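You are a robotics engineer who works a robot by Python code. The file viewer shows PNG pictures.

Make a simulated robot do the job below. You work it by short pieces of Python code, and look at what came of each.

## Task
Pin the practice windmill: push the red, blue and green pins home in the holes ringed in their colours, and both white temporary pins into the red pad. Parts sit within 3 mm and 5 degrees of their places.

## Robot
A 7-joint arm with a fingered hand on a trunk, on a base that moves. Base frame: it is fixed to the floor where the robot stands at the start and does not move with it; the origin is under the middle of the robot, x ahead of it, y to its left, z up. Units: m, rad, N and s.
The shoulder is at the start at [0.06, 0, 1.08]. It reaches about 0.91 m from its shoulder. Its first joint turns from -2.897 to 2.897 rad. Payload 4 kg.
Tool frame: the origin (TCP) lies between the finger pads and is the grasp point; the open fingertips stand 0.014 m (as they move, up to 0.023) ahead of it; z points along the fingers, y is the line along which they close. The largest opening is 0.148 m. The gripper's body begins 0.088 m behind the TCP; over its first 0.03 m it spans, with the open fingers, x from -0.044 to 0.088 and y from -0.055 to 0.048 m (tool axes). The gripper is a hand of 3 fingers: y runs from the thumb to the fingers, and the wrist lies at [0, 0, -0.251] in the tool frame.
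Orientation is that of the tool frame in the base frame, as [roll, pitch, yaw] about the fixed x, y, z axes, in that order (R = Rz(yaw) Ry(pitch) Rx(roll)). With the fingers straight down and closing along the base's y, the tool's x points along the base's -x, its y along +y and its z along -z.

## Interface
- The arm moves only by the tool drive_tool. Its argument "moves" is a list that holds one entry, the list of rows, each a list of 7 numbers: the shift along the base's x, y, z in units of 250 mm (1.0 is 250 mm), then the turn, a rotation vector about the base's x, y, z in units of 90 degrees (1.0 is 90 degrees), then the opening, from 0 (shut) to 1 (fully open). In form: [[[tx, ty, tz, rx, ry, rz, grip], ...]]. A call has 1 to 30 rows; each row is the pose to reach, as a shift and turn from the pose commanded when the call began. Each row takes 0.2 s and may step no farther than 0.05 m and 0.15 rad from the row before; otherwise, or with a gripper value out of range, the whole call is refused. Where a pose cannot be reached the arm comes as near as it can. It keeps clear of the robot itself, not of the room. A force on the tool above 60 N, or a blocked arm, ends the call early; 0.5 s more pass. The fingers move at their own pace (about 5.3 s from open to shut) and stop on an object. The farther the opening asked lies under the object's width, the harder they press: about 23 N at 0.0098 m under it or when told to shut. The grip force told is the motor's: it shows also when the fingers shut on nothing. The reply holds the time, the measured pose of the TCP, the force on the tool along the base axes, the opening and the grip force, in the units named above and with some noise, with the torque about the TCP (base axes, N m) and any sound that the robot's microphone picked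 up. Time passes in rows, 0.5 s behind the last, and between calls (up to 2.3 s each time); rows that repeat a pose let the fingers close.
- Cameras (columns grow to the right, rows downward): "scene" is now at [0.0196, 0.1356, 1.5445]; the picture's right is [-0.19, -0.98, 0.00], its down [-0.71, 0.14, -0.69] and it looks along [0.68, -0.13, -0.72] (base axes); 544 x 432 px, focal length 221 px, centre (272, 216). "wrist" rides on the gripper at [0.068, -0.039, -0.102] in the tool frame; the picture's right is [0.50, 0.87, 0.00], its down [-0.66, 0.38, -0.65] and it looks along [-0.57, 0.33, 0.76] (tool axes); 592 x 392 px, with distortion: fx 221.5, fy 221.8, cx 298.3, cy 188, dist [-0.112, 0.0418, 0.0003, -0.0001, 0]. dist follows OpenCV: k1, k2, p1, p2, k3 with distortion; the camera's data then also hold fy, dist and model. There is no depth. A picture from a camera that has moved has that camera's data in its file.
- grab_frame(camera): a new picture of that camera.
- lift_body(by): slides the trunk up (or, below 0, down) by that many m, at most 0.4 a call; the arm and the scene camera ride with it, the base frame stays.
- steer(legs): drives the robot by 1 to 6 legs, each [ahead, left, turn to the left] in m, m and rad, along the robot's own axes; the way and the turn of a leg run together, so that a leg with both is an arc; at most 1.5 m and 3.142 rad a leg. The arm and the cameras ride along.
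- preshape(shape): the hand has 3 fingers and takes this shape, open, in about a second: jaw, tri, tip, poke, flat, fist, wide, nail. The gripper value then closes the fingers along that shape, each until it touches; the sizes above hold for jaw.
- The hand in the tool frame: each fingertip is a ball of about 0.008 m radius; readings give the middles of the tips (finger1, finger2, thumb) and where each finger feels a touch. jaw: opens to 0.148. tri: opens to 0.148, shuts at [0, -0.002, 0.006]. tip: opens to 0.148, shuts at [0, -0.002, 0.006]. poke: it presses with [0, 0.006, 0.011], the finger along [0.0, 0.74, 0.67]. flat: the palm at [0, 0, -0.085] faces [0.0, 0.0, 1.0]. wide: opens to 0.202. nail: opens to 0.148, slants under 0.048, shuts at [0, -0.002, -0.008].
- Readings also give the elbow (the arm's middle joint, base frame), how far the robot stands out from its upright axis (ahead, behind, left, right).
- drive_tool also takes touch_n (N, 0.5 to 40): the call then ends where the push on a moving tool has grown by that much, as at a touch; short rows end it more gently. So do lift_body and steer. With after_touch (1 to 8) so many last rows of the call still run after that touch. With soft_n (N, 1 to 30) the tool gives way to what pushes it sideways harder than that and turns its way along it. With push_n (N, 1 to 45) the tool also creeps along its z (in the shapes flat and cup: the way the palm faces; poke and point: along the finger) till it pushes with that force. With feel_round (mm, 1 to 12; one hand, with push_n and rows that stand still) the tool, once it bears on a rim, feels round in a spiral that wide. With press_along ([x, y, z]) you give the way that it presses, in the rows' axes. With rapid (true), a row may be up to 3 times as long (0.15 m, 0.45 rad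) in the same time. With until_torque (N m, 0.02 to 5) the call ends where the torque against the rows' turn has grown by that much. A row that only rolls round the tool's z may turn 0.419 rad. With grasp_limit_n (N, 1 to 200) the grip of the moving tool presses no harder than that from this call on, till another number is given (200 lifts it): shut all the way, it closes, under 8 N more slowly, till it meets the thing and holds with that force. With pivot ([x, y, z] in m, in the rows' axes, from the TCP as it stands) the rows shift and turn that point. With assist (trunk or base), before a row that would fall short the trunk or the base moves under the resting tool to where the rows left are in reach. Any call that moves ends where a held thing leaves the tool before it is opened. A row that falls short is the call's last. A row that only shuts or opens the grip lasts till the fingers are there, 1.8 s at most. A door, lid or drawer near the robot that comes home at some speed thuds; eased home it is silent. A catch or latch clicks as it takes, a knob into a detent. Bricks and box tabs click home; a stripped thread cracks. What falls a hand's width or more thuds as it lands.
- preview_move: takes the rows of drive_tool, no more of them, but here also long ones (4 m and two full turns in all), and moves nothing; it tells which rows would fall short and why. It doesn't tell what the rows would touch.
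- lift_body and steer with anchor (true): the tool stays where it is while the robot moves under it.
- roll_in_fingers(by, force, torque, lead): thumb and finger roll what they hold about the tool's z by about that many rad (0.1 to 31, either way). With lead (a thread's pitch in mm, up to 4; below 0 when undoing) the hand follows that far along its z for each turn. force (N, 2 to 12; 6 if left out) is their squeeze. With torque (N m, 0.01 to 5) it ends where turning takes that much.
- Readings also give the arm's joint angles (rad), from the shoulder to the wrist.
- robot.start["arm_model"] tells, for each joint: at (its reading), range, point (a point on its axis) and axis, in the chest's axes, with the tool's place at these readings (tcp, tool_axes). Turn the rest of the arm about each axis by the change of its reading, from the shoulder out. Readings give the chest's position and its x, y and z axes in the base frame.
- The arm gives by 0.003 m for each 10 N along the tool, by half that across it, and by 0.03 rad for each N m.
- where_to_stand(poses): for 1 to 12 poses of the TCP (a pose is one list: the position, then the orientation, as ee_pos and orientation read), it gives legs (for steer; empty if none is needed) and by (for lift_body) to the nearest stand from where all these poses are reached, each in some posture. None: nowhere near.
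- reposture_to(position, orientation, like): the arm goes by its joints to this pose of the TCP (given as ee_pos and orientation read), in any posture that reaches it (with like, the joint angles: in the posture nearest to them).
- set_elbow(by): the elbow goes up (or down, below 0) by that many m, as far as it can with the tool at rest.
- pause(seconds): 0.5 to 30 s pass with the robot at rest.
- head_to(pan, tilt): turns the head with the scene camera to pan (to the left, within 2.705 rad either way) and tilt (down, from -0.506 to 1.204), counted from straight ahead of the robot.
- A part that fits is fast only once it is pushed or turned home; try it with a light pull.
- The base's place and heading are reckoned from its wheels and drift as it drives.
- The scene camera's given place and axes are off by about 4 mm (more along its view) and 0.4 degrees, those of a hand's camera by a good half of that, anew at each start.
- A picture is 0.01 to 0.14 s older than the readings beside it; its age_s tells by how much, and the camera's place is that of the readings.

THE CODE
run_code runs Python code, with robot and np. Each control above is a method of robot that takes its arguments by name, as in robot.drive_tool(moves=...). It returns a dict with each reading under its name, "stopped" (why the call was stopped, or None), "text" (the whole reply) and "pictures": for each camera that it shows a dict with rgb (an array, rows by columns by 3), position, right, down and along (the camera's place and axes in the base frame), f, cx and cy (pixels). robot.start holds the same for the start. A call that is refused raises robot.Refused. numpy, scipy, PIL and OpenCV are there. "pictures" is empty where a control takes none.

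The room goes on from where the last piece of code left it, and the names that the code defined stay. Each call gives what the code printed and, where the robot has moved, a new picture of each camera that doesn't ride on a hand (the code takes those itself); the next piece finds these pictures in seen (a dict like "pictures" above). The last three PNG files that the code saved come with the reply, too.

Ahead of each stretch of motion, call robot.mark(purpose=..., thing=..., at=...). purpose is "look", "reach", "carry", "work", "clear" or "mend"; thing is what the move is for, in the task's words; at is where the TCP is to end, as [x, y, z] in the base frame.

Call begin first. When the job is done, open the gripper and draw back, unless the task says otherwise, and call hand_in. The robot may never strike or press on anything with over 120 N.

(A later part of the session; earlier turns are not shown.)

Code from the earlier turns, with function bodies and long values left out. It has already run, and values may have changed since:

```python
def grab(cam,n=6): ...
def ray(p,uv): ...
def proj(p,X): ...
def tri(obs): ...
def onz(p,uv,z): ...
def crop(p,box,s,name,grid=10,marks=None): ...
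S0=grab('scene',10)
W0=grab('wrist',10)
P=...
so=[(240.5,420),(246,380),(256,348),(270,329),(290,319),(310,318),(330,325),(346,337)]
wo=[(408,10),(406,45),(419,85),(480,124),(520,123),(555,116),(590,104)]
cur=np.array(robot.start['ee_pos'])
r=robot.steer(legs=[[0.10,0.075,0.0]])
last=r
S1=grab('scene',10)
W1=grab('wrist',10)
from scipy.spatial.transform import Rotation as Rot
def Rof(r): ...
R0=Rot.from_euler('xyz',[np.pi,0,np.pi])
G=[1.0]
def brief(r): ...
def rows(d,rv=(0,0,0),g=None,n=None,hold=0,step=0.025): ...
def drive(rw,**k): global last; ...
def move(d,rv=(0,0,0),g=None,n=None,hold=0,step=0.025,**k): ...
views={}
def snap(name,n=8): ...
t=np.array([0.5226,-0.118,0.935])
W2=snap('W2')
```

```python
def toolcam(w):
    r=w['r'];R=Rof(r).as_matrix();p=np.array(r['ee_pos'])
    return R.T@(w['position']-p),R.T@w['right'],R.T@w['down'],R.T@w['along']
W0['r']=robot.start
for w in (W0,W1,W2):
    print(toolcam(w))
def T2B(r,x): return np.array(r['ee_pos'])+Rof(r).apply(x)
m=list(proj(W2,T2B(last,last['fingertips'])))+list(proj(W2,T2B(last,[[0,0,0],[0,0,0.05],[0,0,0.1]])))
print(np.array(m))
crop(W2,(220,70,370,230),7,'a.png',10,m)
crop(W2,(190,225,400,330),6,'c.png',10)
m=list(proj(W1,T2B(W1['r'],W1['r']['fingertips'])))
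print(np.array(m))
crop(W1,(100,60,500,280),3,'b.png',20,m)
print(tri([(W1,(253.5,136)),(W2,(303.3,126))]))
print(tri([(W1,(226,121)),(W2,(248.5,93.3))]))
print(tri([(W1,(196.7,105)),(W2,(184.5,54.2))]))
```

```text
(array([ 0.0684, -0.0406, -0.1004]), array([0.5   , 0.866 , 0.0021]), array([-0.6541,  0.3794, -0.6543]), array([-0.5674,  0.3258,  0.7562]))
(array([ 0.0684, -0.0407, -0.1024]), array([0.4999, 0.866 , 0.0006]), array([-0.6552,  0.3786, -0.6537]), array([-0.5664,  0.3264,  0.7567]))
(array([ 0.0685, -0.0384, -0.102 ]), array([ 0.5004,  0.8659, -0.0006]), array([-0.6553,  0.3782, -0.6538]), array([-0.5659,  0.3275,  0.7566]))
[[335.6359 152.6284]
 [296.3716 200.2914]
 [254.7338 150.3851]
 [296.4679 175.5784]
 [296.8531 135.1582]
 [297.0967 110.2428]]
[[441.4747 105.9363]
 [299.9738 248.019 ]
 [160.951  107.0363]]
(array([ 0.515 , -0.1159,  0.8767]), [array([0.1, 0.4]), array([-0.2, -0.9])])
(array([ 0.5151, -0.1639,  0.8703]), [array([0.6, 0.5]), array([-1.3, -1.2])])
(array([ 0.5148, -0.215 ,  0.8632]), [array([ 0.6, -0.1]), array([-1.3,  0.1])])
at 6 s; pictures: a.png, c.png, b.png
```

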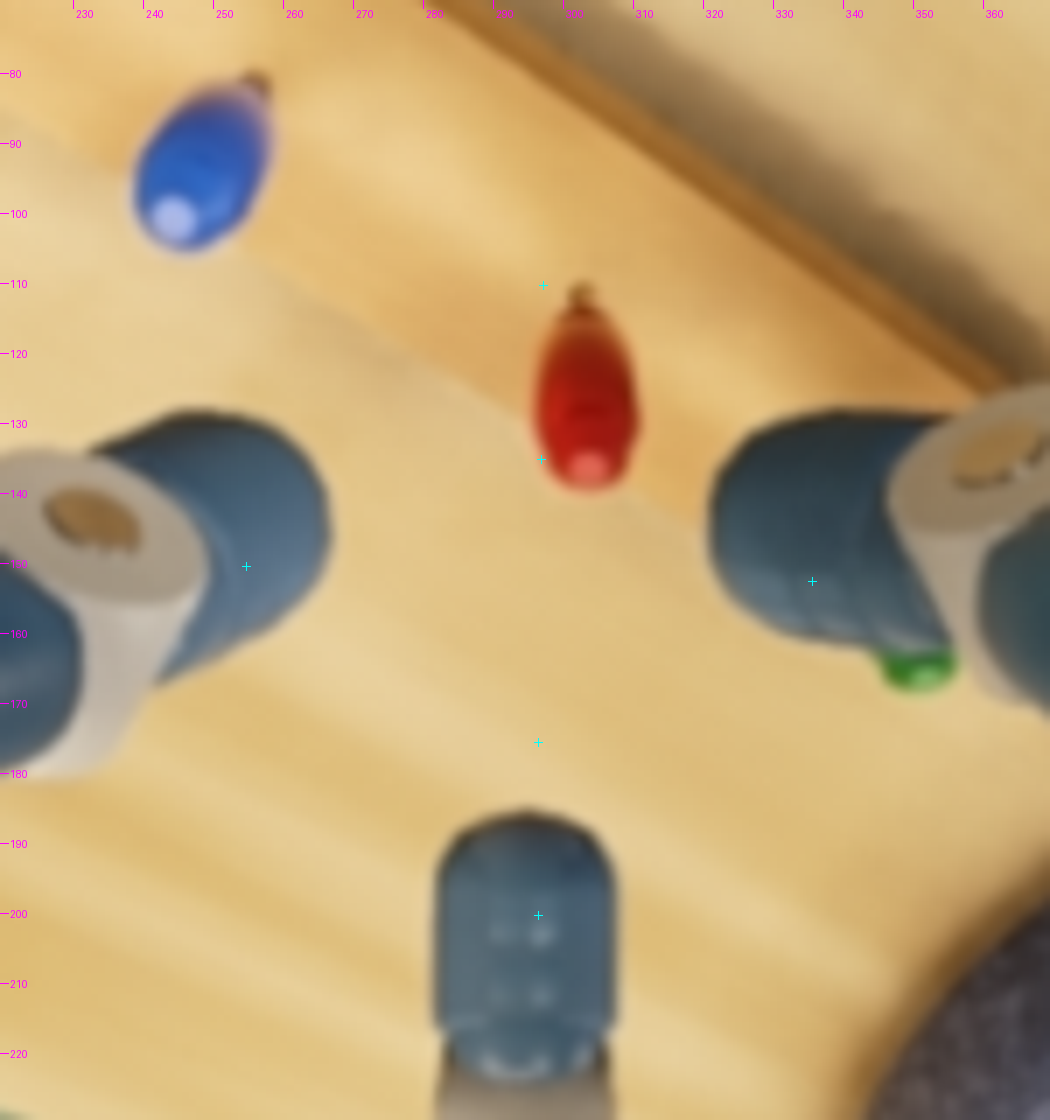

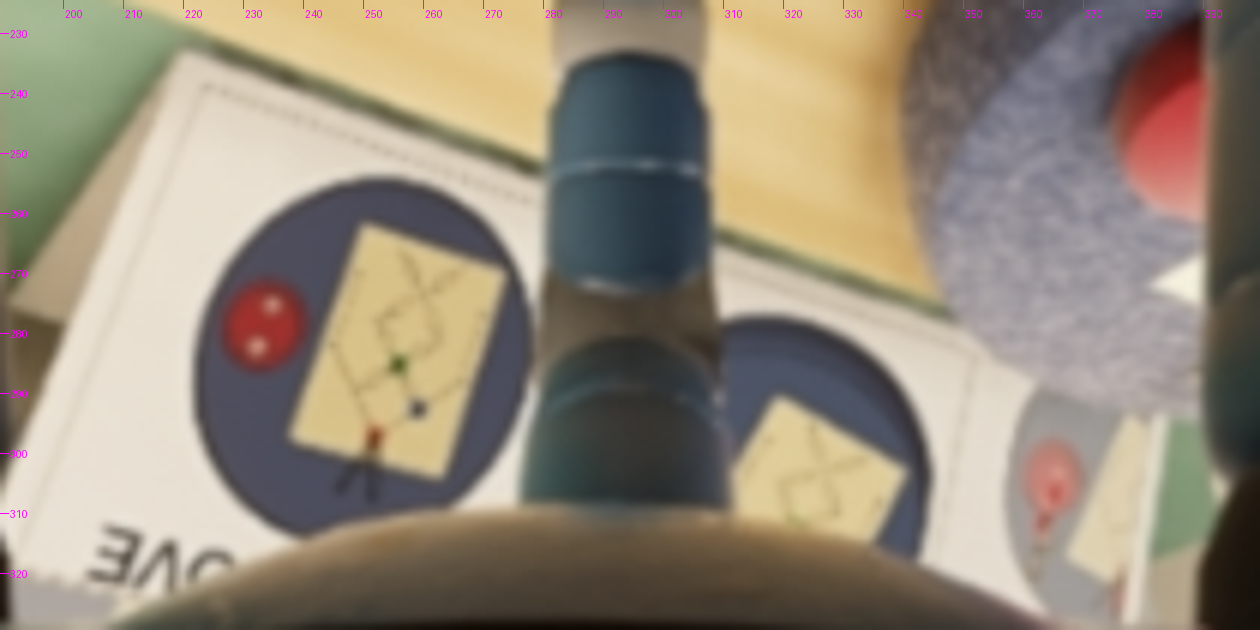

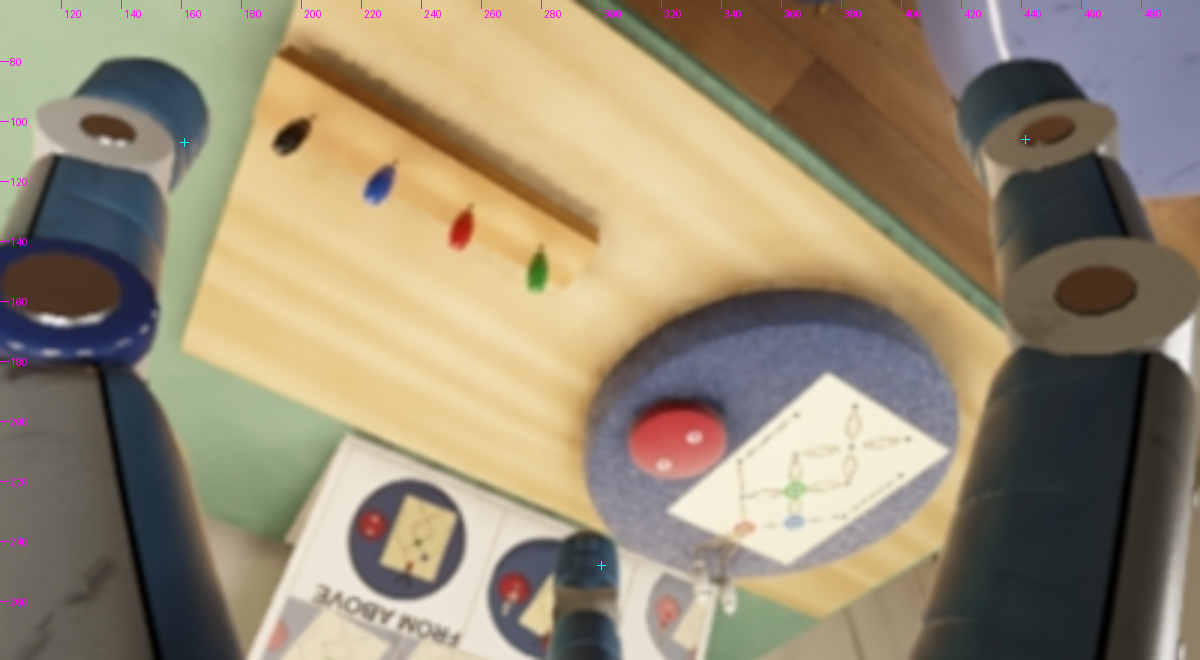

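```python
crop(W2,(160,30,270,115),10,'a.png',5)
crop(W1,(180,85,300,165),10,'b.png',5)
for z in (0.825,0.83,0.835,0.84):
    X=np.array([onz(W2,u,z) for u in [(302.6,112),(255.8,82),(202,48)]]);print(z,X[:,:2].ravel(),np.linalg.norm(np.diff(X,axis=0),axis=1))
for z in (0.875,0.88,0.885,0.89):
    X=np.array([onz(W2,u,z) for u in [(351.5,166),(303.7,136.3),(244.2,100.7),(173.5,58)]]);print(z,X[:,:2].ravel(),np.linalg.norm(np.diff(X,axis=0),axis=1))
for z in (0.86,0.865,0.87):
    X=np.array([onz(W1,u,z) for u in [(278.8,150),(253.5,136),(226,121),(196.7,105)]]);print(z,X[:,:2].ravel(),np.linalg.norm(np.diff(X,axis=0),axis=1))
for i in range(3):
    q=robot.grab_frame(camera='wrist');print(q['pictures']['wrist']['position'],q.keys())
```

```text
0.825 [ 0.5233 -0.1104  0.5197 -0.1624  0.5158 -0.2144] [0.0521 0.0521]
0.83 [ 0.5216 -0.1115  0.5181 -0.1623  0.5143 -0.213 ] [0.0509 0.0509]
0.835 [ 0.5199 -0.1126  0.5165 -0.1622  0.5128 -0.2117] [0.0497 0.0497]
0.84 [ 0.5183 -0.1137  0.5149 -0.162   0.5114 -0.2103] [0.0484 0.0484]
0.875 [ 0.5275 -0.0576  0.5238 -0.1101  0.5203 -0.1632  0.5159 -0.2164] [0.0526 0.0533 0.0534]
0.88 [ 0.5252 -0.0607  0.5216 -0.1115  0.5182 -0.163   0.514  -0.2146] [0.051  0.0517 0.0517]
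0.885 [ 0.5229 -0.0637  0.5194 -0.1129  0.5161 -0.1628  0.512  -0.2128] [0.0493 0.05   0.0501]
0.89 [ 0.5206 -0.0667  0.5172 -0.1143  0.514  -0.1626  0.5101 -0.2109] [0.0477 0.0484 0.0485]
0.86 [ 0.5271 -0.0649  0.5237 -0.1152  0.5205 -0.166   0.517  -0.2165] [0.0504 0.0508 0.0506]
0.865 [ 0.5243 -0.066   0.5209 -0.1156  0.5177 -0.1655  0.5143 -0.2153] [0.0497 0.0501 0.0499]
0.87 [ 0.5214 -0.067   0.5181 -0.1159  0.5149 -0.1651  0.5116 -0.2142] [0.049  0.0493 0.0492]
[ 0.4523 -0.1566  1.038 ] dict_keys(['stopped', 'text', 'taken', 'pictures'])
[ 0.4523 -0.1566  1.038 ] dict_keys(['stopped', 'text', 'taken', 'pictures'])
[ 0.4523 -0.1566  1.038 ] dict_keys(['stopped', 'text', 'taken', 'pictures'])
at 6 s; pictures: a.png, b.png
```

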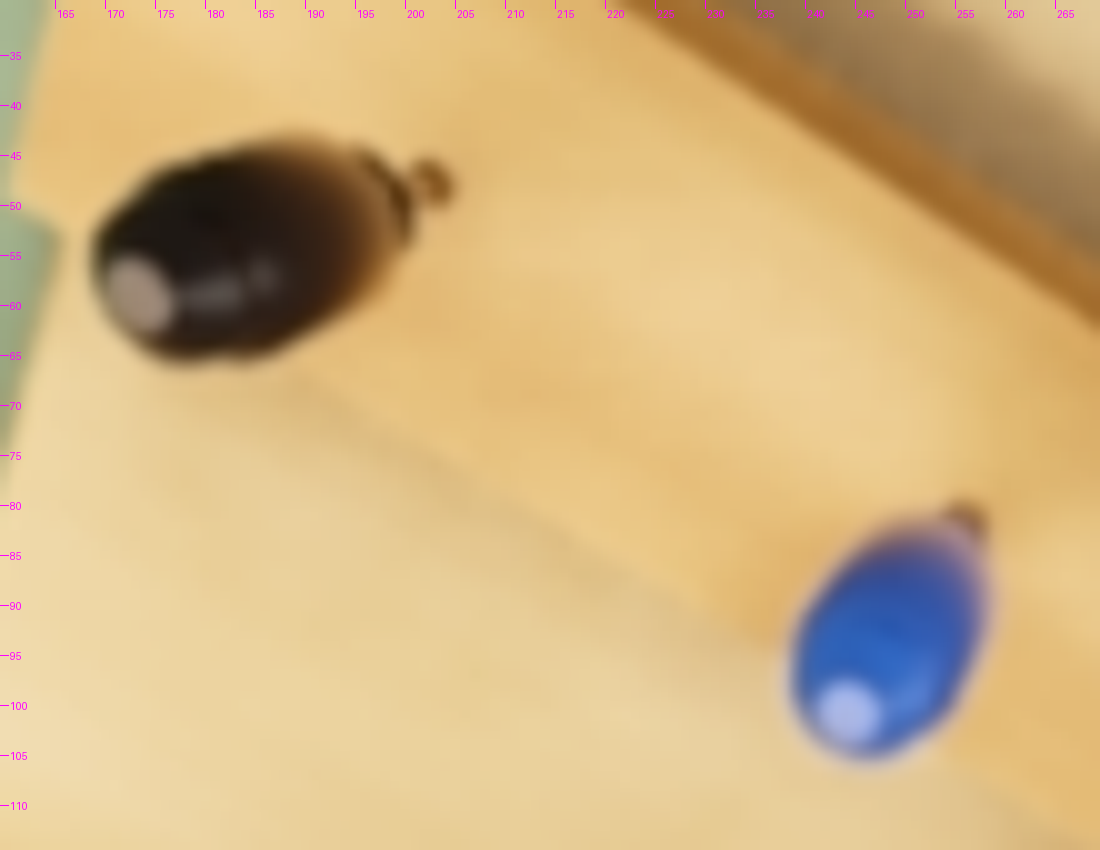

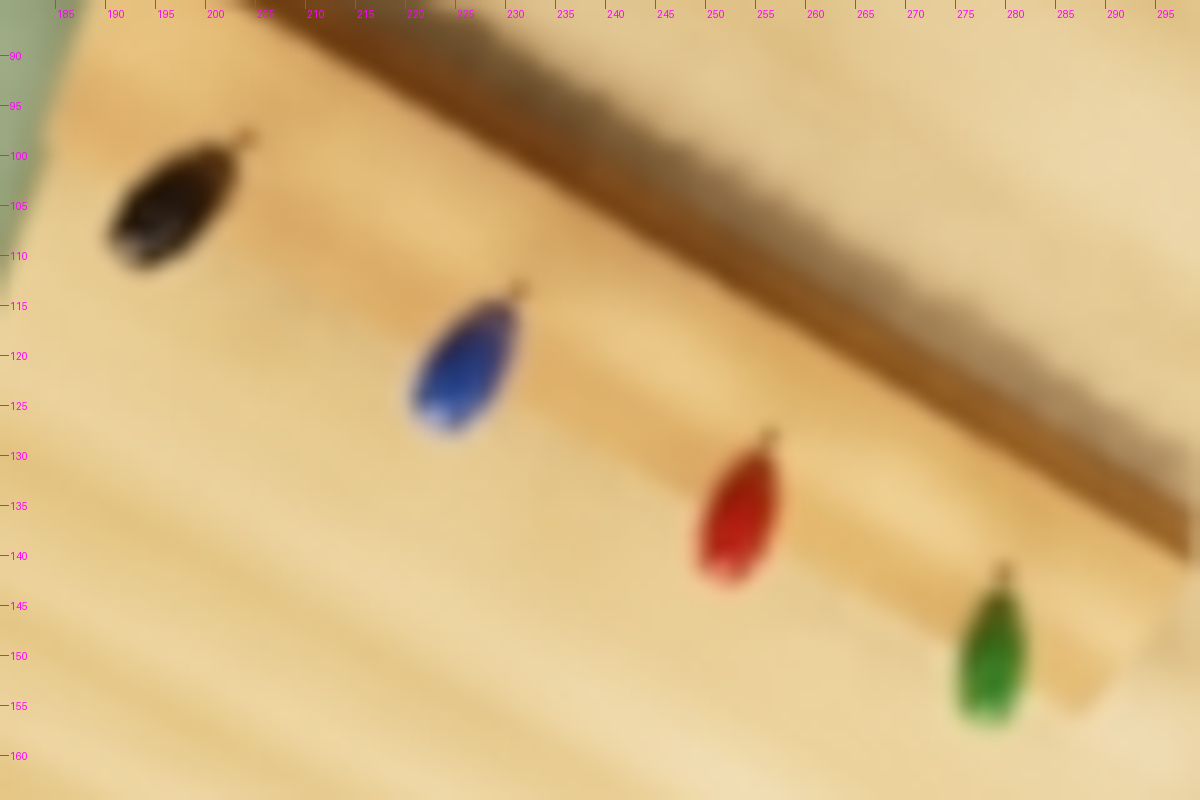

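```python
AM=robot.start['arm_model']
def fk(q):
    R=np.eye(3);t=np.zeros(3)
    for i in range(7):
        a=np.array(AM['axis'][i]);a=a/np.linalg.norm(a);p=np.array(AM['point'][i])
        Ri=Rot.from_rotvec(a*(q[i]-AM['at'][i])).as_matrix()
        t=t+R@(p-Ri@p);R=R@Ri
    return R@np.array(AM['tcp'])+t,R
def poses(w):
    r=w['r'];f,R=fk(r['joint angles'])
    print('ee',np.array(r['ee_pos']),'cam',w['position']-Rof(r).apply([0.068,-0.039,-0.102]),'fk',f,'chest',np.array(r['chest position']),'rot',Rot.from_matrix(R).as_rotvec())
for w in (W0,W1,W2): poses(w)
print(last['joint angles'],last['orientation'],last['ee_pos'])
print(t-np.array(W1['r']['ee_pos']))
print(q['taken'])
```

```text
ee [ 0.2999 -0.1748  1.1021] cam [ 0.2995 -0.1764  1.1005] fk [ 0.3003 -0.1747  0.0208] chest [ 0.0005 -0.0006  1.0801] rot [ 0.0004 -0.0003 -0.0004]
ee [ 0.3997 -0.0968  1.1   ] cam [ 0.3993 -0.0985  1.1004] fk [ 0.3006 -0.1742  0.0208] chest [0.1004 0.0772 1.08  ] rot [ 0.     -0.0003  0.0015]
ee [ 0.5208 -0.1182  0.936 ] cam [ 0.5203 -0.1176  0.936 ] fk [ 0.4228 -0.1945 -0.1442] chest [0.0997 0.0777 1.081 ] rot [0.001  0.0005 0.0011]
[0.023, 0.41, -0.564, 1.972, 0.291, 0.84, -2.318] [3.141, -0.001, 3.14] [0.5208, -0.1182, 0.936]
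[ 0.1229 -0.0212 -0.165 ]
at 6 s; pictures: none, as the robot has not moved
```

```python
from scipy.optimize import least_squares
from scipy.ndimage import map_coordinates,gaussian_filter
def edge_pts(w,c,r0,r1,angs):
    out=[]
    for a in np.radians(angs):
        rr=np.arange(r0,r1,0.1);u=c[0]+rr*np.cos(a);v=c[1]-rr*np.sin(a)
        pr=np.stack([map_coordinates(w['rgbf'][...,k],[v,u],order=3) for k in range(3)],1)
        g=np.linalg.norm(np.gradient(pr,axis=0),axis=1);g=gaussian_filter(g,4);i=g.argmax();out.append((u[i],v[i]))
    return np.array(out)
E=[(W2,0,edge_pts(W2,(337.5,144.7),12,22,range(95,250,10))),(W2,2,edge_pts(W2,(249.5,145.3),12,22,range(85,-70,-10))),(W2,1,edge_pts(W2,(294.7,198),9,17,range(0,181,12))),
(W1,0,edge_pts(W1,(440,99),14,27,range(70,190,10))),(W1,2,edge_pts(W1,(148,99),14,27,range(110,-10,-10))),(W1,1,edge_pts(W1,(295.5,247),6,14,range(0,181,15)))]
crop(W2,(220,110,370,230),7,'a.png',10,np.vstack([e[2] for e in E[:3]]))
crop(W1,(100,60,500,280),3,'b.png',20,np.vstack([e[2] for e in E[3:]]))
AX=np.array([[0.5001,0.866,0.0007],[-0.6549,0.3787,-0.6539],[-0.5666,0.3266,0.7565]]);U,_,Vt=np.linalg.svd(AX);AX=U@Vt
C0=np.array([0.068,-0.039,-0.102])
def tcam(dc=(0,0,0),dr=(0,0,0)):
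    A=Rot.from_rotvec(dr).apply(AX)
    return dict(position=C0+dc,right=A[0],down=A[1],along=A[2],f=W2['f'],fy=W2['fy'],cx=W2['cx'],cy=W2['cy'],dist=W2['dist'])
dirs=np.array([[.866,.5,0],[-.866,.5,0],[0,-1,0]])
def res(x):
    c=tcam(x[:3],x[3:6]);o=[]
    for w,i,P_ in E:
        rad=0.0262 if w is W2 else 0.0822
        X=dirs[i]*(rad+(x[6] if w is W2 else x[8]))+[0,0,0.006+x[9]]
        for uv in P_:
            v=ray(c,uv);o.append((np.linalg.norm(np.cross(X-c['position'],v))-x[7])/0.0005)
    return np.r_[o,x[:3]/0.0025,x[3:6]/0.004,x[6]/0.002,x[8]/0.002,x[9]/0.001]
s=least_squares(res,[0,0,0,0,0,0,0,0.009,0,0],x_scale=0.001);print(s.x,np.std(s.fun))
```

```text
[-0.002   0.0037  0.0002  0.0007  0.0018 -0.0017  0.0009  0.0087  0.0001
 -0.    ] 0.6650002459666026
at 6 s; pictures: a.png, b.png
```

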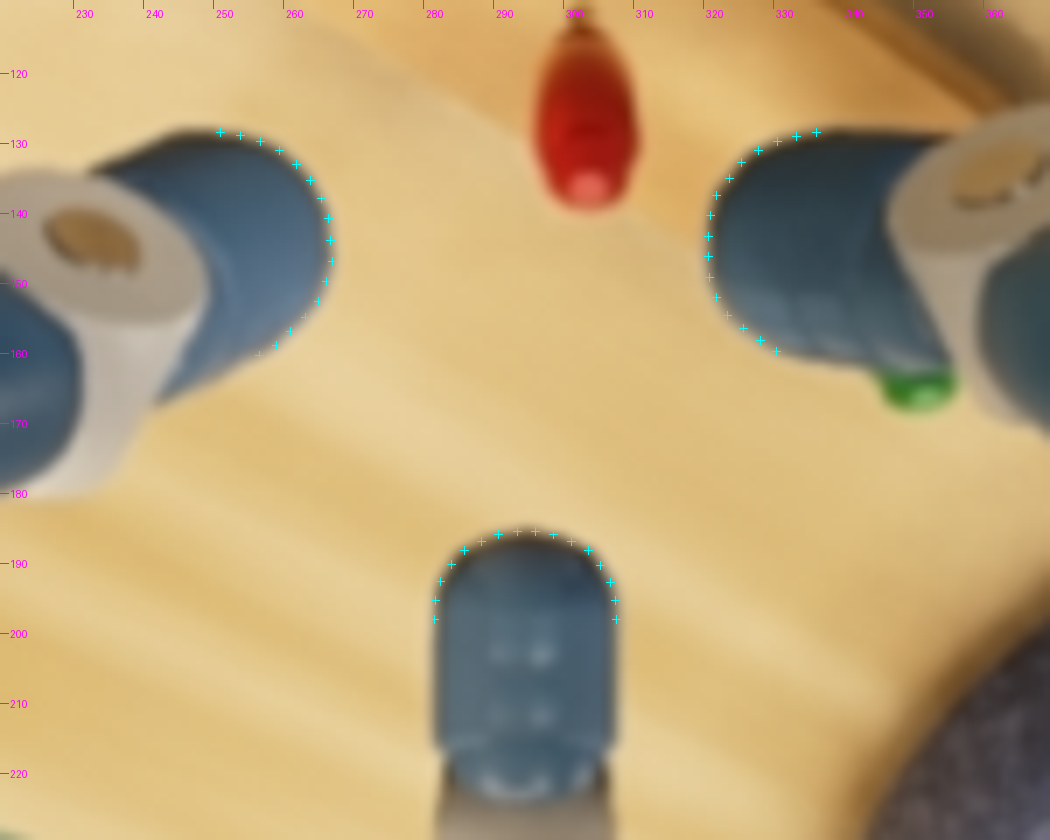

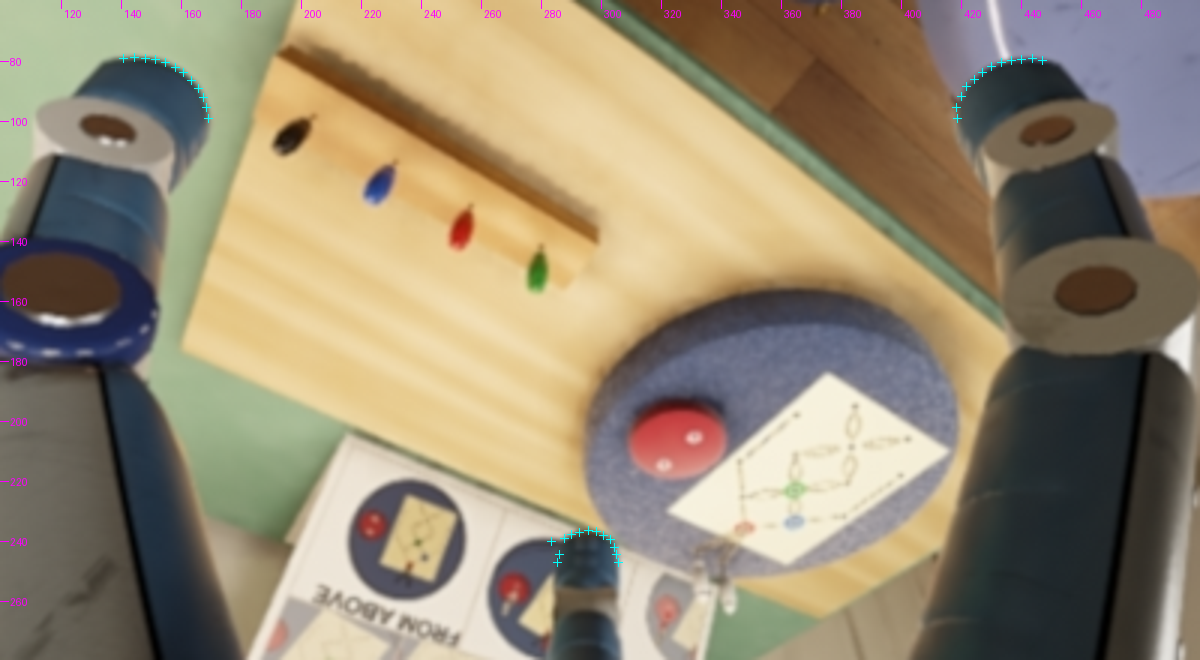

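```python
DC=s.x[:3].copy();DR=s.x[3:6].copy()
TC=tcam(DC,DR)
def cam(w,dc=None,dr=None,dp=(0,0,0)):
    c=tcam(DC if dc is None else dc,DR if dr is None else dr);R=w['R']
    o=dict(c);o['position']=w['cmd']+dp+R.apply(c['position'])
    for k in ('right','down','along'):o[k]=R.apply(c[k])
    return o
W1['cmd']=np.array([0.4,-0.0975,1.101]);W2['cmd']=W1['cmd']+[0.1229,-0.0212,-0.165]
RC=R0;W1['R']=W2['R']=R0;CMD=W2['cmd'].copy()
def drive(rw,**k):
    global last,CMD,RC
    r=robot.drive_tool(moves=[rw],**k);G[0]=rw[-1][6];last=r;brief(r)
    CMD=CMD+np.array(rw[-1][:3])*0.25;RC=Rot.from_rotvec(np.array(rw[-1][3:6])*np.pi/2)*RC
    print('CMD',CMD,'fk',fkp(r),'stopped',r['stopped'])
    return r
CH=np.array([0.0998,0.0763,1.0802])
def fkp(r): return fk(r['joint angles'])[0]+CH
def snap(name,n=8):
    w=grab('wrist',n);w['r']=last;w['cmd']=CMD.copy();w['R']=RC;views[name]=w;return w
for z in (0.83,0.835):
    X=np.array([onz(cam(W2),u,z) for u in [(302.6,112),(255.8,82),(202.4,48)]]);print(z,X[:,:2].ravel(),np.linalg.norm(np.diff(X,axis=0),axis=1))
    X=np.array([onz(cam(W1),u,z) for u in [(279.7,141.6),(256.3,128),(231.2,113.5),(204.1,98.2)]]);print(z,X[:,:2].ravel(),np.linalg.norm(np.diff(X,axis=0),axis=1))
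for z in (0.885,):
    X=np.array([onz(cam(W2),u,z) for u in [(351.5,166),(303.7,136.3),(244.3,100.7),(173.5,59)]]);print(z,X[:,:2].ravel(),np.linalg.norm(np.diff(X,axis=0),axis=1))
for uv in [(233,144),(163,160),(135.5,103),(120,155.5)]:
    v=ray(TC,uv);print(TC['position']+v*(0.0095-TC['position'][0])/v[0])
```

```text
0.83 [ 0.526  -0.1092  0.5226 -0.1599  0.5189 -0.2103] [0.0508 0.0506]
0.83 [ 0.5294 -0.0603  0.5257 -0.1101  0.5219 -0.16    0.5185 -0.2102] [0.05   0.05   0.0504]
0.835 [ 0.5243 -0.1103  0.521  -0.1598  0.5174 -0.209 ] [0.0496 0.0493]
0.835 [ 0.5268 -0.0613  0.5231 -0.1104  0.5194 -0.1596  0.516  -0.2092] [0.0493 0.0493 0.0497]
0.885 [ 0.527  -0.0614  0.5238 -0.1105  0.5206 -0.1603  0.5173 -0.2101] [0.0492 0.0499 0.05  ]
[ 0.0095 -0.036  -0.0156]
[ 0.0095 -0.0546 -0.042 ]
[ 0.0095 -0.0767 -0.0179]
[ 0.0095 -0.0653 -0.0473]
at 6 s; pictures: none, as the robot has not moved
```

```python
def sm(t): t=np.clip(t,0,1);return t*t*(3-2*t)
def Ryaw(d): return Rot.from_euler('z',d,degrees=True)*R0
def path(t,R=None,g=None,n=8,xy=(0,1),z=(0,1),rot=None,hold=0):
    d=np.array(t)-CMD;rv=np.zeros(3) if R is None else (R*RC.inv()).as_rotvec()
    if g is None:g=G[0]
    if rot is None:rot=xy
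    out=[]
    for i in range(1,n+1):
        u=i/n;f=lambda ab:sm((u-ab[0])/(ab[1]-ab[0]))
        out.append([float(x) for x in [d[0]*f(xy)/.25,d[1]*f(xy)/.25,d[2]*f(z)/.25]+list(rv*f(rot)/(np.pi/2))+[g]])
    return out+[out[-1]]*hold
robot.mark(purpose='reach',thing='red pin',at=[0.5245,-0.1102,0.871])
drive(path([0.5245,-0.1102,0.872],Ryaw(23),g=0.175,n=10,xy=(0,0.55)))
W3=snap('W3')
crop(W3,(0,0,592,392),2,'b.png',50)
m=proj(cam(W3),[[0.5245,-0.1102,z] for z in (0.833,0.845,0.866,0.885)])
crop(W3,(230,110,360,230),8,'a.png',10,m)
```

```text
clock: 7.8
ee_pos: [0.5233, -0.1109, 0.8714]
orientation: [3.14, 0.0, -2.743]
contact_force: [0.9, 0.4, -0.1]
torque: [0.0, 0.03, 0.0]
opening: 0.0256
gripper_force: 0.0
fingertips: [[0.0179, 0.0103, 0.0062], [-0.0177, 0.0101, 0.006], [-0.0002, -0.0215, 0.0055]]
joint angles: [0.129, 0.518, -0.417, 2.023, 0.332, 0.665, -2.733]
joints allow a turn about the tool's z of: [6.283, -1.396]
robot x, y, heading: [0.0995, 0.0767, -0.001]
chest position: [0.0998, 0.0777, 1.0809]
CMD [ 0.5245 -0.1102  0.872 ] fk [ 0.5245 -0.1112  0.8724] stopped None
at 8 s; pictures: scene, b.png, a.png
```

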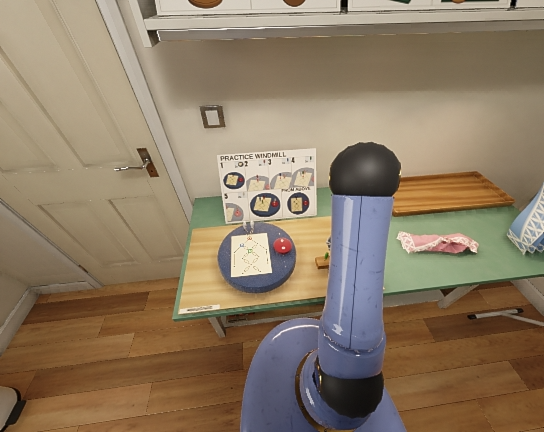

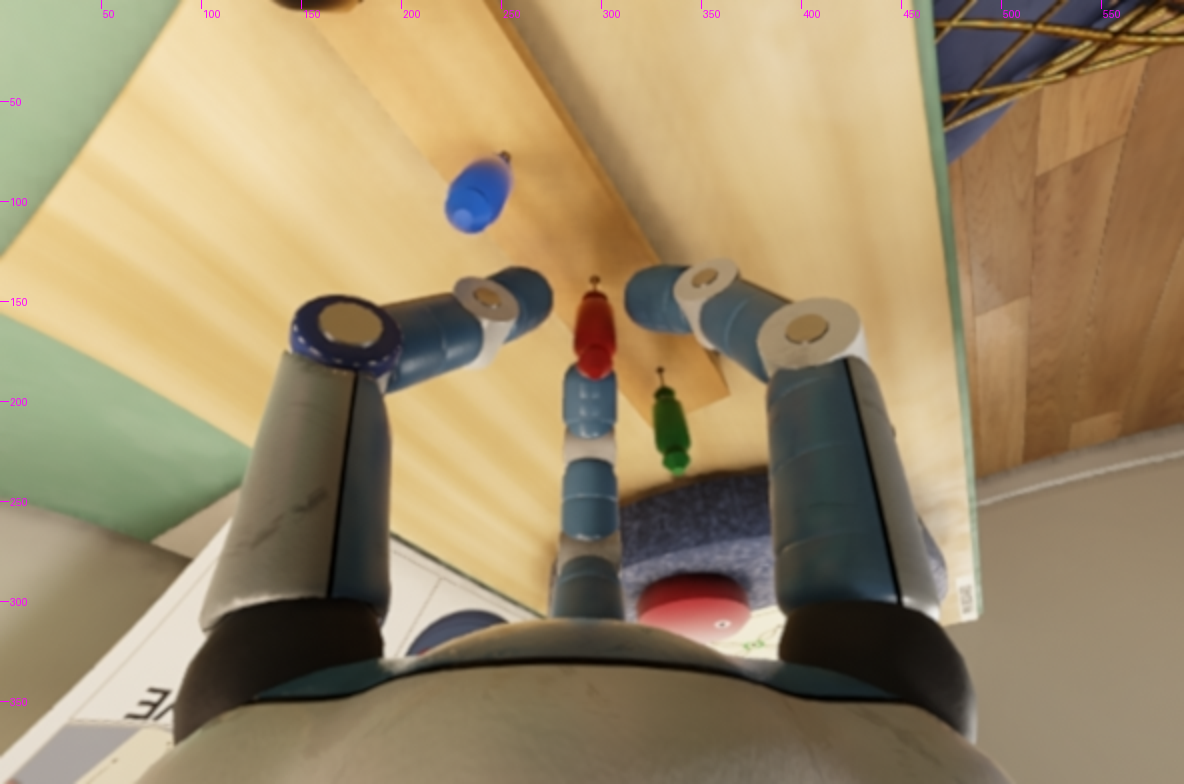

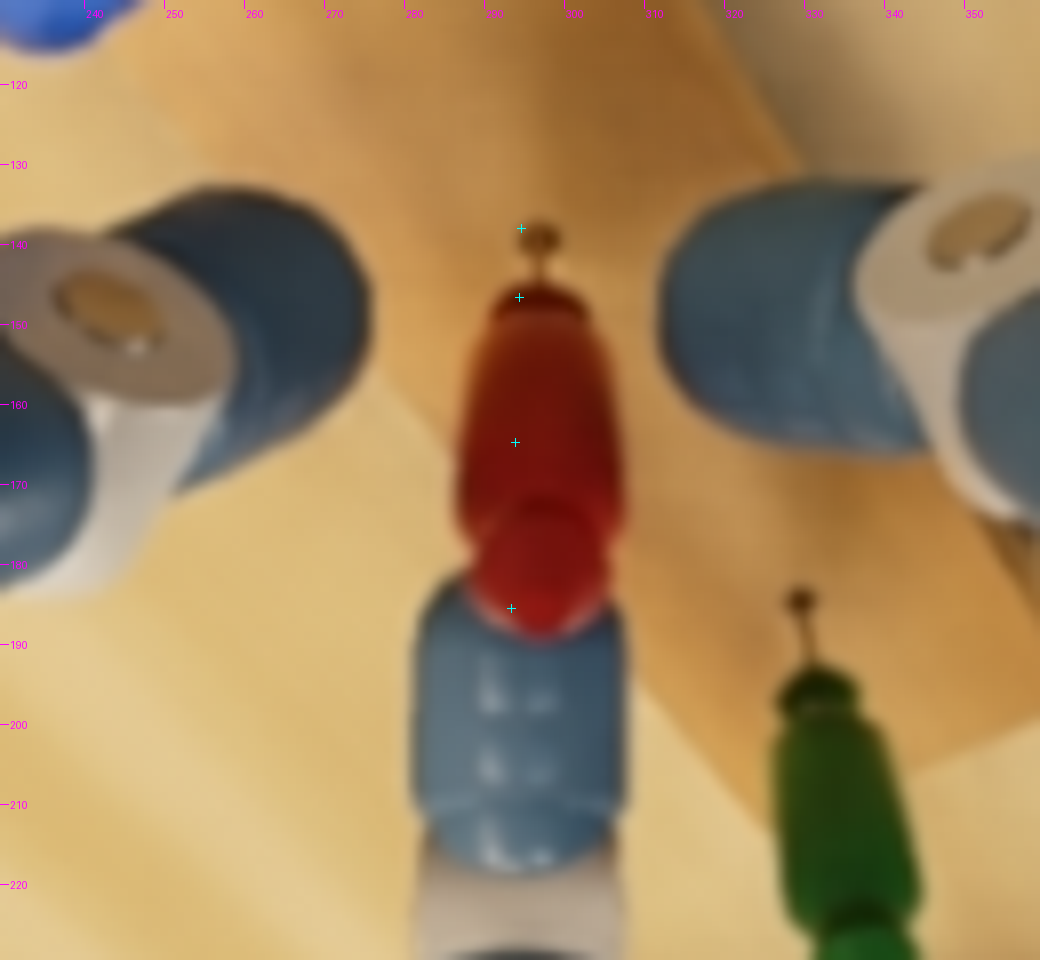

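```python
crop(W3,(210,65,280,125),14,'a.png',5)
crop(W3,(310,175,360,245),14,'b.png',5)
crop(W3,(300,275,400,335),11,'c.png',5)
for z in (0.83,0.832,0.834,0.836):
    X=np.array([onz(cam(W3),u,z) for u in [(329.5,184.6),(296.8,139.5),(251.7,77.7)]]);print(z,X[:,:2].ravel(),np.linalg.norm(np.diff(X,axis=0),axis=1))
print(tri([(cam(W3),(296.8,139.5)),(cam(W2),(302.6,112)),(cam(W1),(256.3,128))]))
print(tri([(cam(W3),(329.5,184.6)),(cam(W1),(279.7,141.6))]))
print(W3['position'],W3['right'],W3['along'],cam(W3)['right'],cam(W3)['along'])
print(W2['right'],W2['along'],cam(W2)['right'],cam(W2)['along'])
```

```text
0.83 [ 0.5285 -0.0566  0.525  -0.1071  0.5212 -0.1579] [0.0506 0.0509]
0.832 [ 0.5278 -0.0582  0.5243 -0.108   0.5206 -0.158 ] [0.0499 0.0502]
0.834 [ 0.527  -0.0598  0.5236 -0.1088  0.52   -0.1582] [0.0492 0.0495]
0.836 [ 0.5263 -0.0613  0.523  -0.1097  0.5194 -0.1583] [0.0485 0.0488]
(array([ 0.5229, -0.1104,  0.8366]), [array([-0.6, -0.3]), array([ 0.7, -0.6]), array([-0.1,  0.3])])
(array([ 0.5262, -0.0615,  0.8362]), [array([ 0. , -0.1]), array([-0.,  0.])])
[ 0.4762 -0.1737  0.9725] [-0.7981  0.6024  0.0004] [ 0.3932  0.5214 -0.7573] [-0.7997  0.6004 -0.0004] [ 0.392   0.5217 -0.7577]
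[-0.499   0.8667  0.0016] [ 0.5657  0.327  -0.757 ] [-0.5015  0.8651 -0.0004] [ 0.5647  0.327  -0.7577]
at 8 s; pictures: a.png, b.png, c.png
```

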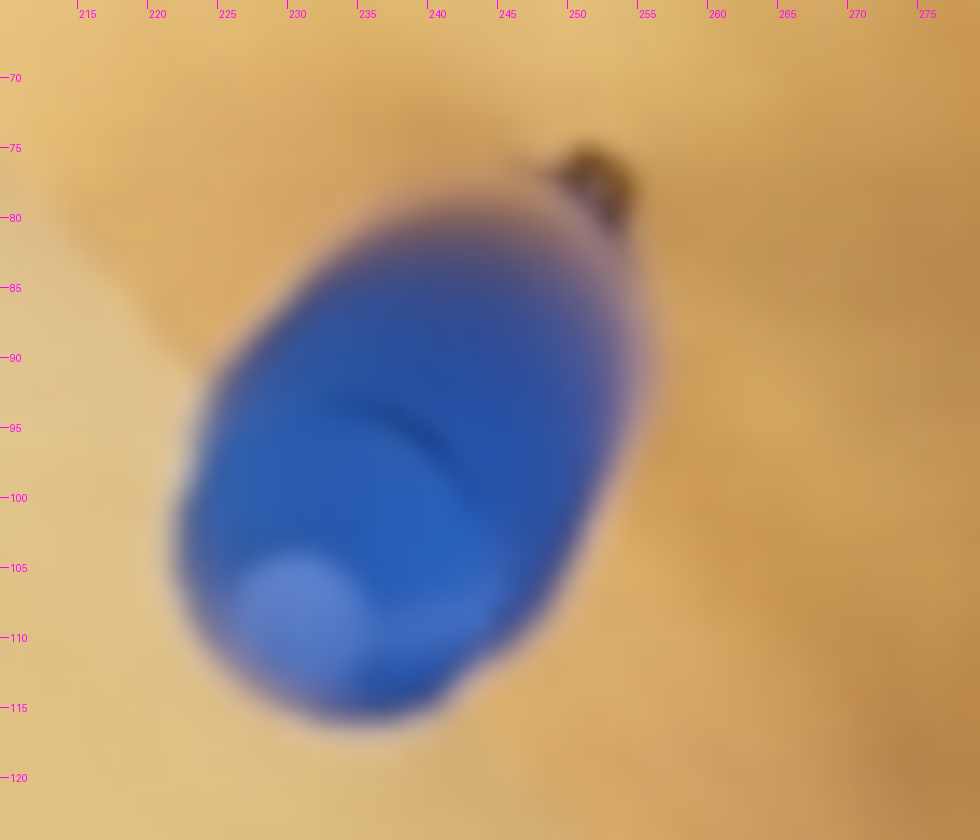

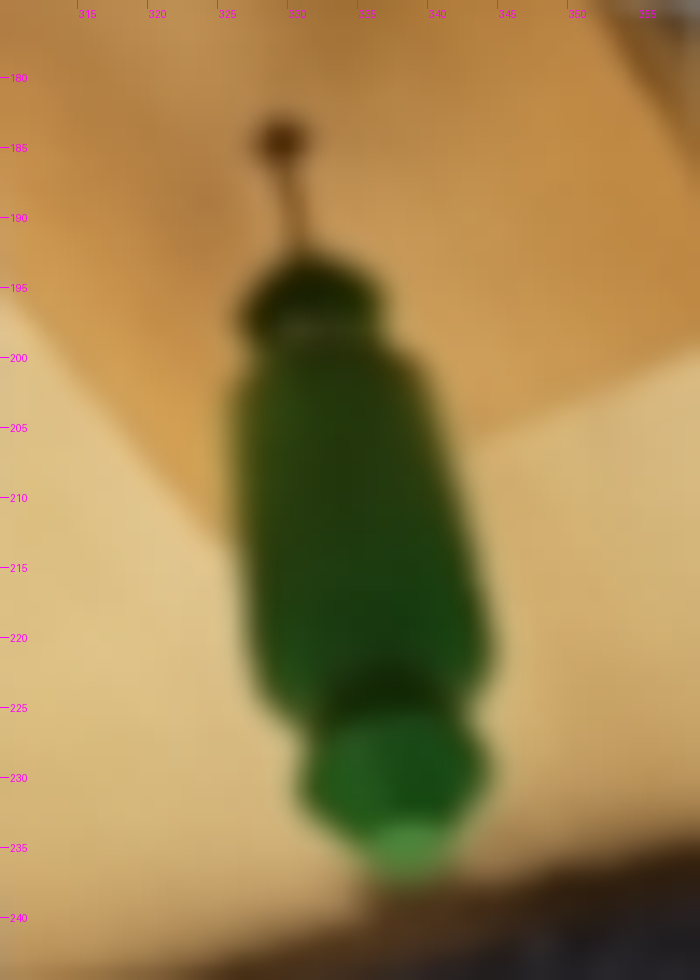

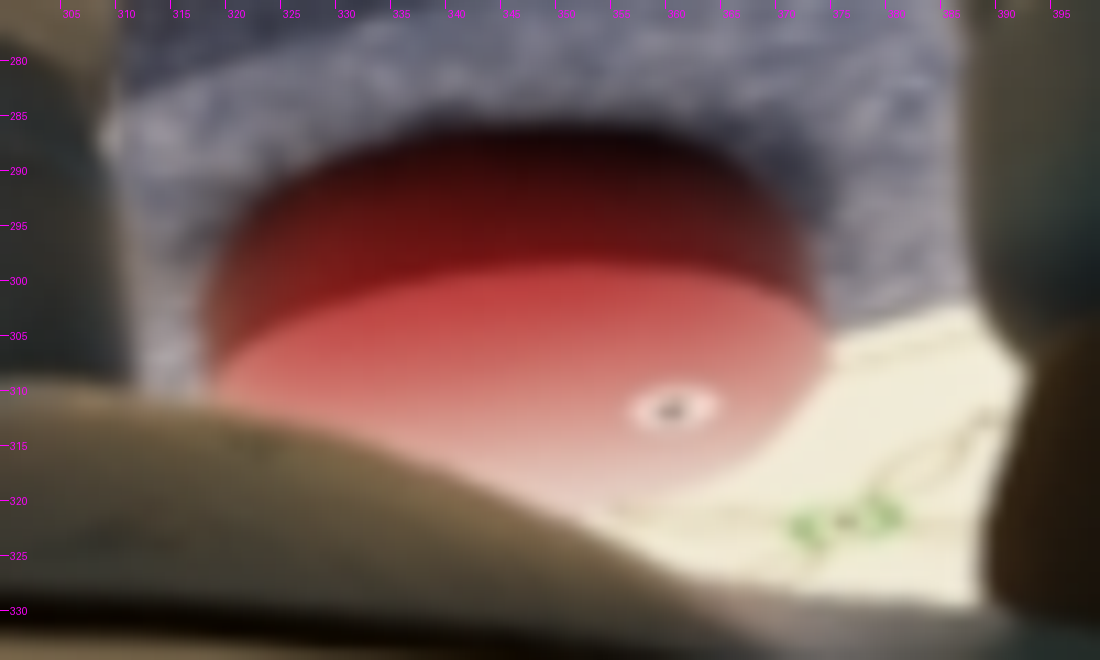

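```python
def zon(c,uv,xy):
    v=ray(c,uv);t=(np.array(xy)-c['position'][:2])@v[:2]/(v[:2]@v[:2]);return c['position'][2]+t*v[2]
print([round(zon(cam(W3),u,(0.527,-0.0598)),4) for u in [(329.5,184.6),(331.6,196.5),(332.5,201),(336,222),(337.5,229.7),(338.6,235.3)]])
rw=path([0.5236,-0.1088,0.872],n=1)
rw+= [rw[-1][:6]+[0.0]]*4
drive(rw,grasp_limit_n=15)
W4=snap('W4')
m=proj(TC,[[0,0,z] for z in (-0.013,0.006,0.026,0.038)])
crop(W4,(230,110,360,230),8,'a.png',10,m)
```

```text
[np.float64(0.8341), np.float64(0.8485), np.float64(0.8535), np.float64(0.8742), np.float64(0.8809), np.float64(0.8856)]
clock: 9.7
ee_pos: [0.5227, -0.1082, 0.8716]
orientation: [3.14, 0.0, -2.743]
contact_force: [-0.2, -0.5, -0.9]
mean force: [0.01, 0.29, 0.12]
torque: [0.01, -0.01, -0.01]
opening: 0.011
gripper_force: 14.7
fingertips: [[0.0086, 0.0047, 0.0044], [-0.0089, 0.0048, 0.0044], [0.0001, -0.0118, 0.0054]]
touch: [[0.0037, 0.0017, 0.0054], [-0.0049, 0.0021, 0.0051], [-0.0011, -0.0074, 0.0051]]
joint angles: [0.126, 0.513, -0.417, 2.03, 0.33, 0.661, -2.73]
joints allow a turn about the tool's z of: [6.283, -1.571]
robot x, y, heading: [0.0995, 0.0767, -0.001]
chest position: [0.0998, 0.0777, 1.0809]
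CMD [ 0.5236 -0.1088  0.872 ] fk [ 0.5235 -0.1098  0.8728] stopped None
at 10 s; pictures: scene, a.png
```

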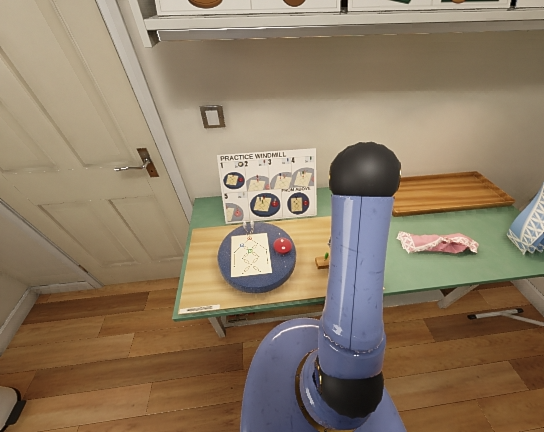

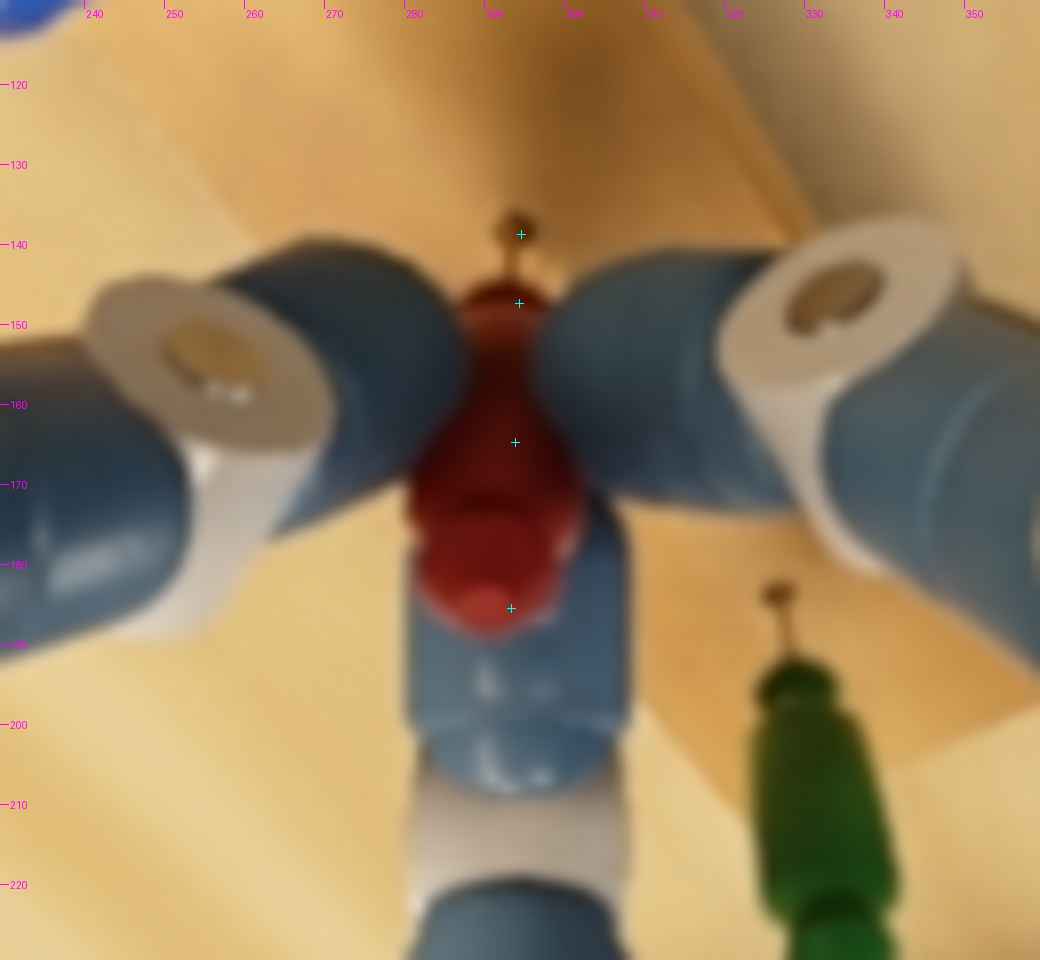

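```python
robot.mark(purpose='carry',thing='red pin',at=[0.665,0.203,0.885])
sh=np.array([-0.0012,0.0005,0])
zs=[0,0.002,0.007,0.014,0.022,0.030,0.040,0.052,0.064,0.072]
drive([[sh[0]/.25,sh[1]/.25,z/.25,0,0,0,0] for z in zs])
W5=snap('W5')
m=proj(TC,[[0,0,z] for z in (-0.013,0.006,0.026,0.038,0.05,0.06)])
crop(W5,(240,90,350,210),8,'a.png',10,m)
crop(W5,(0,0,592,392),2,'b.png',50)
```

```text
clock: 12.1
ee_pos: [0.5212, -0.1093, 0.9432]
orientation: [-3.141, 0.0, -2.743]
contact_force: [-0.9, 0.0, 0.1]
torque: [0.05, 0.04, -0.01]
opening: 0.0108
gripper_force: 15.3
fingertips: [[0.0086, 0.0047, 0.0044], [-0.0089, 0.0048, 0.0044], [0.0001, -0.0118, 0.0054]]
touch: [[0.0051, 0.0021, 0.005], [-0.0055, 0.0025, 0.0047], [-0.0011, -0.008, 0.0051]]
joint angles: [0.079, 0.367, -0.468, 1.979, 0.218, 0.843, -2.637]
joints allow a turn about the tool's z of: [6.283, -0.524]
robot x, y, heading: [0.0995, 0.0767, -0.001]
chest position: [0.0997, 0.0777, 1.0809]
CMD [ 0.5224 -0.1083  0.944 ] fk [ 0.5229 -0.1101  0.9439] stopped None
at 12 s; pictures: scene, a.png, b.png
```

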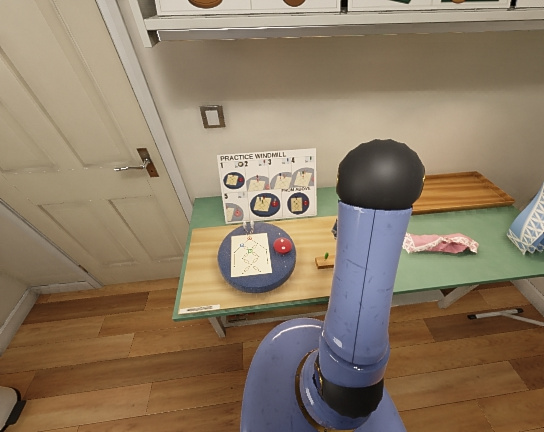

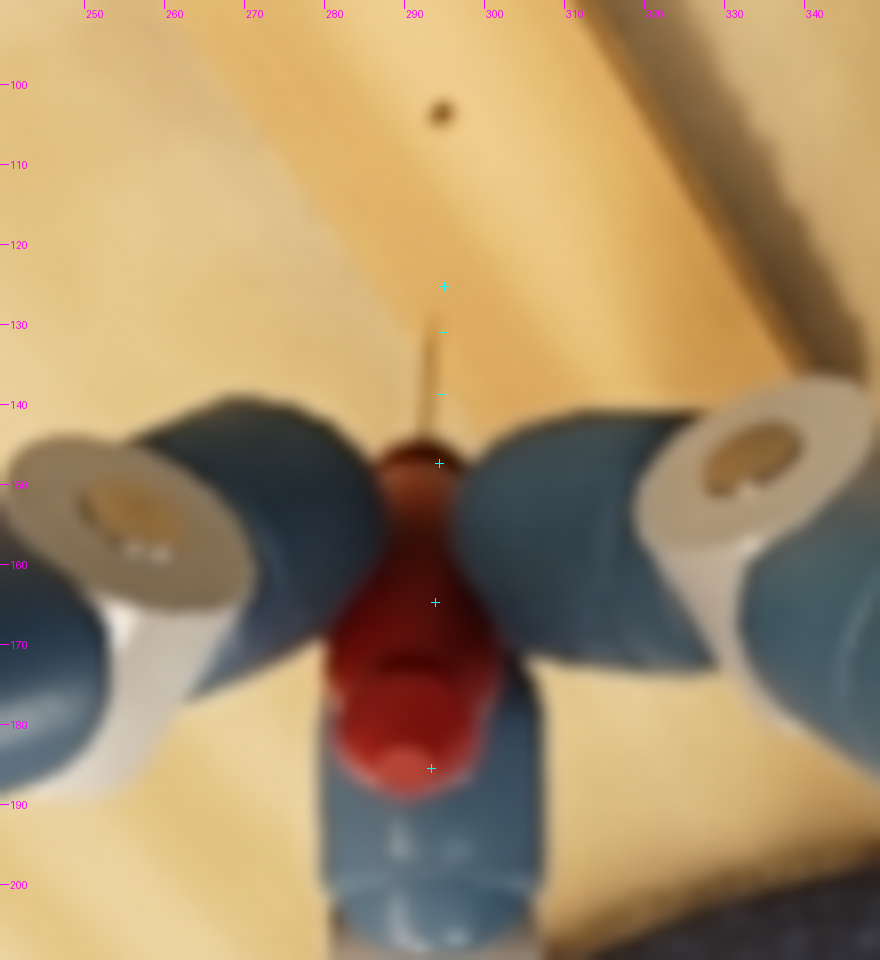

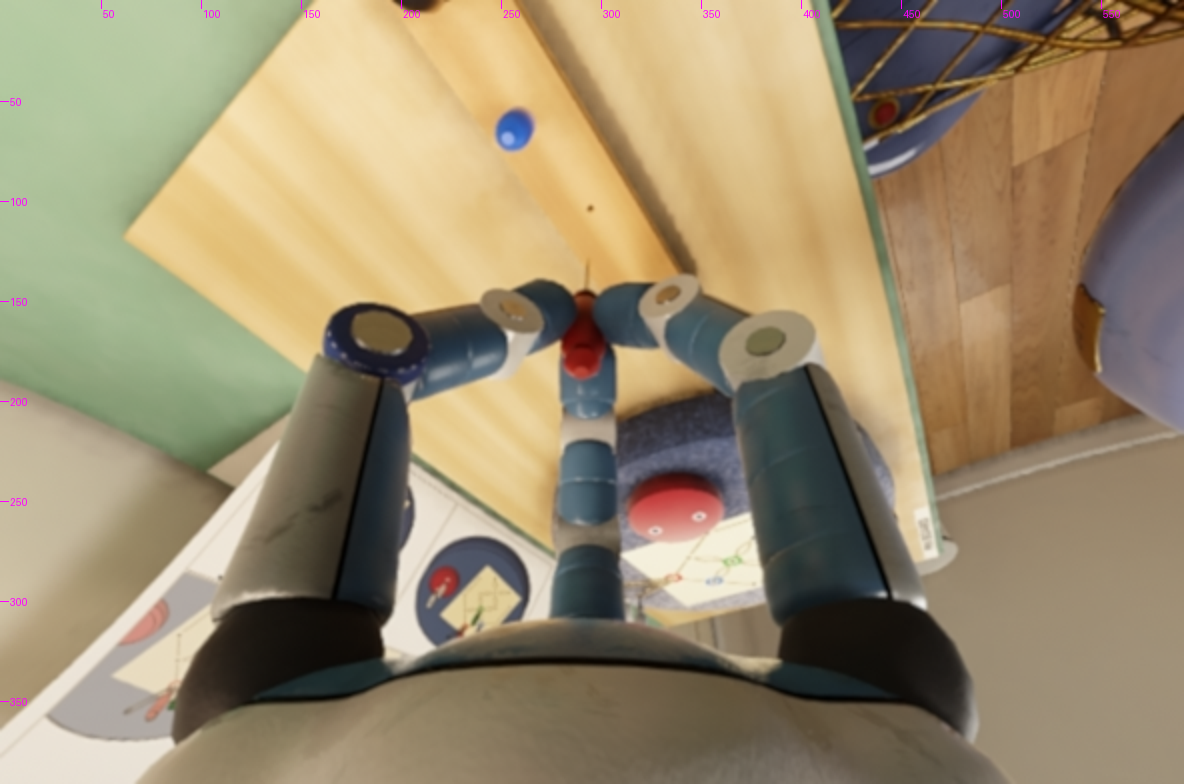

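```python
crop(W5,(305,230,385,315),12,'a.png',5)
crop(W1,(305,190,385,270),12,'b.png',5)
crop(W5,(200,262,285,325),12,'c.png',5)
```

```text
at 12 s; pictures: a.png, b.png, c.png
```

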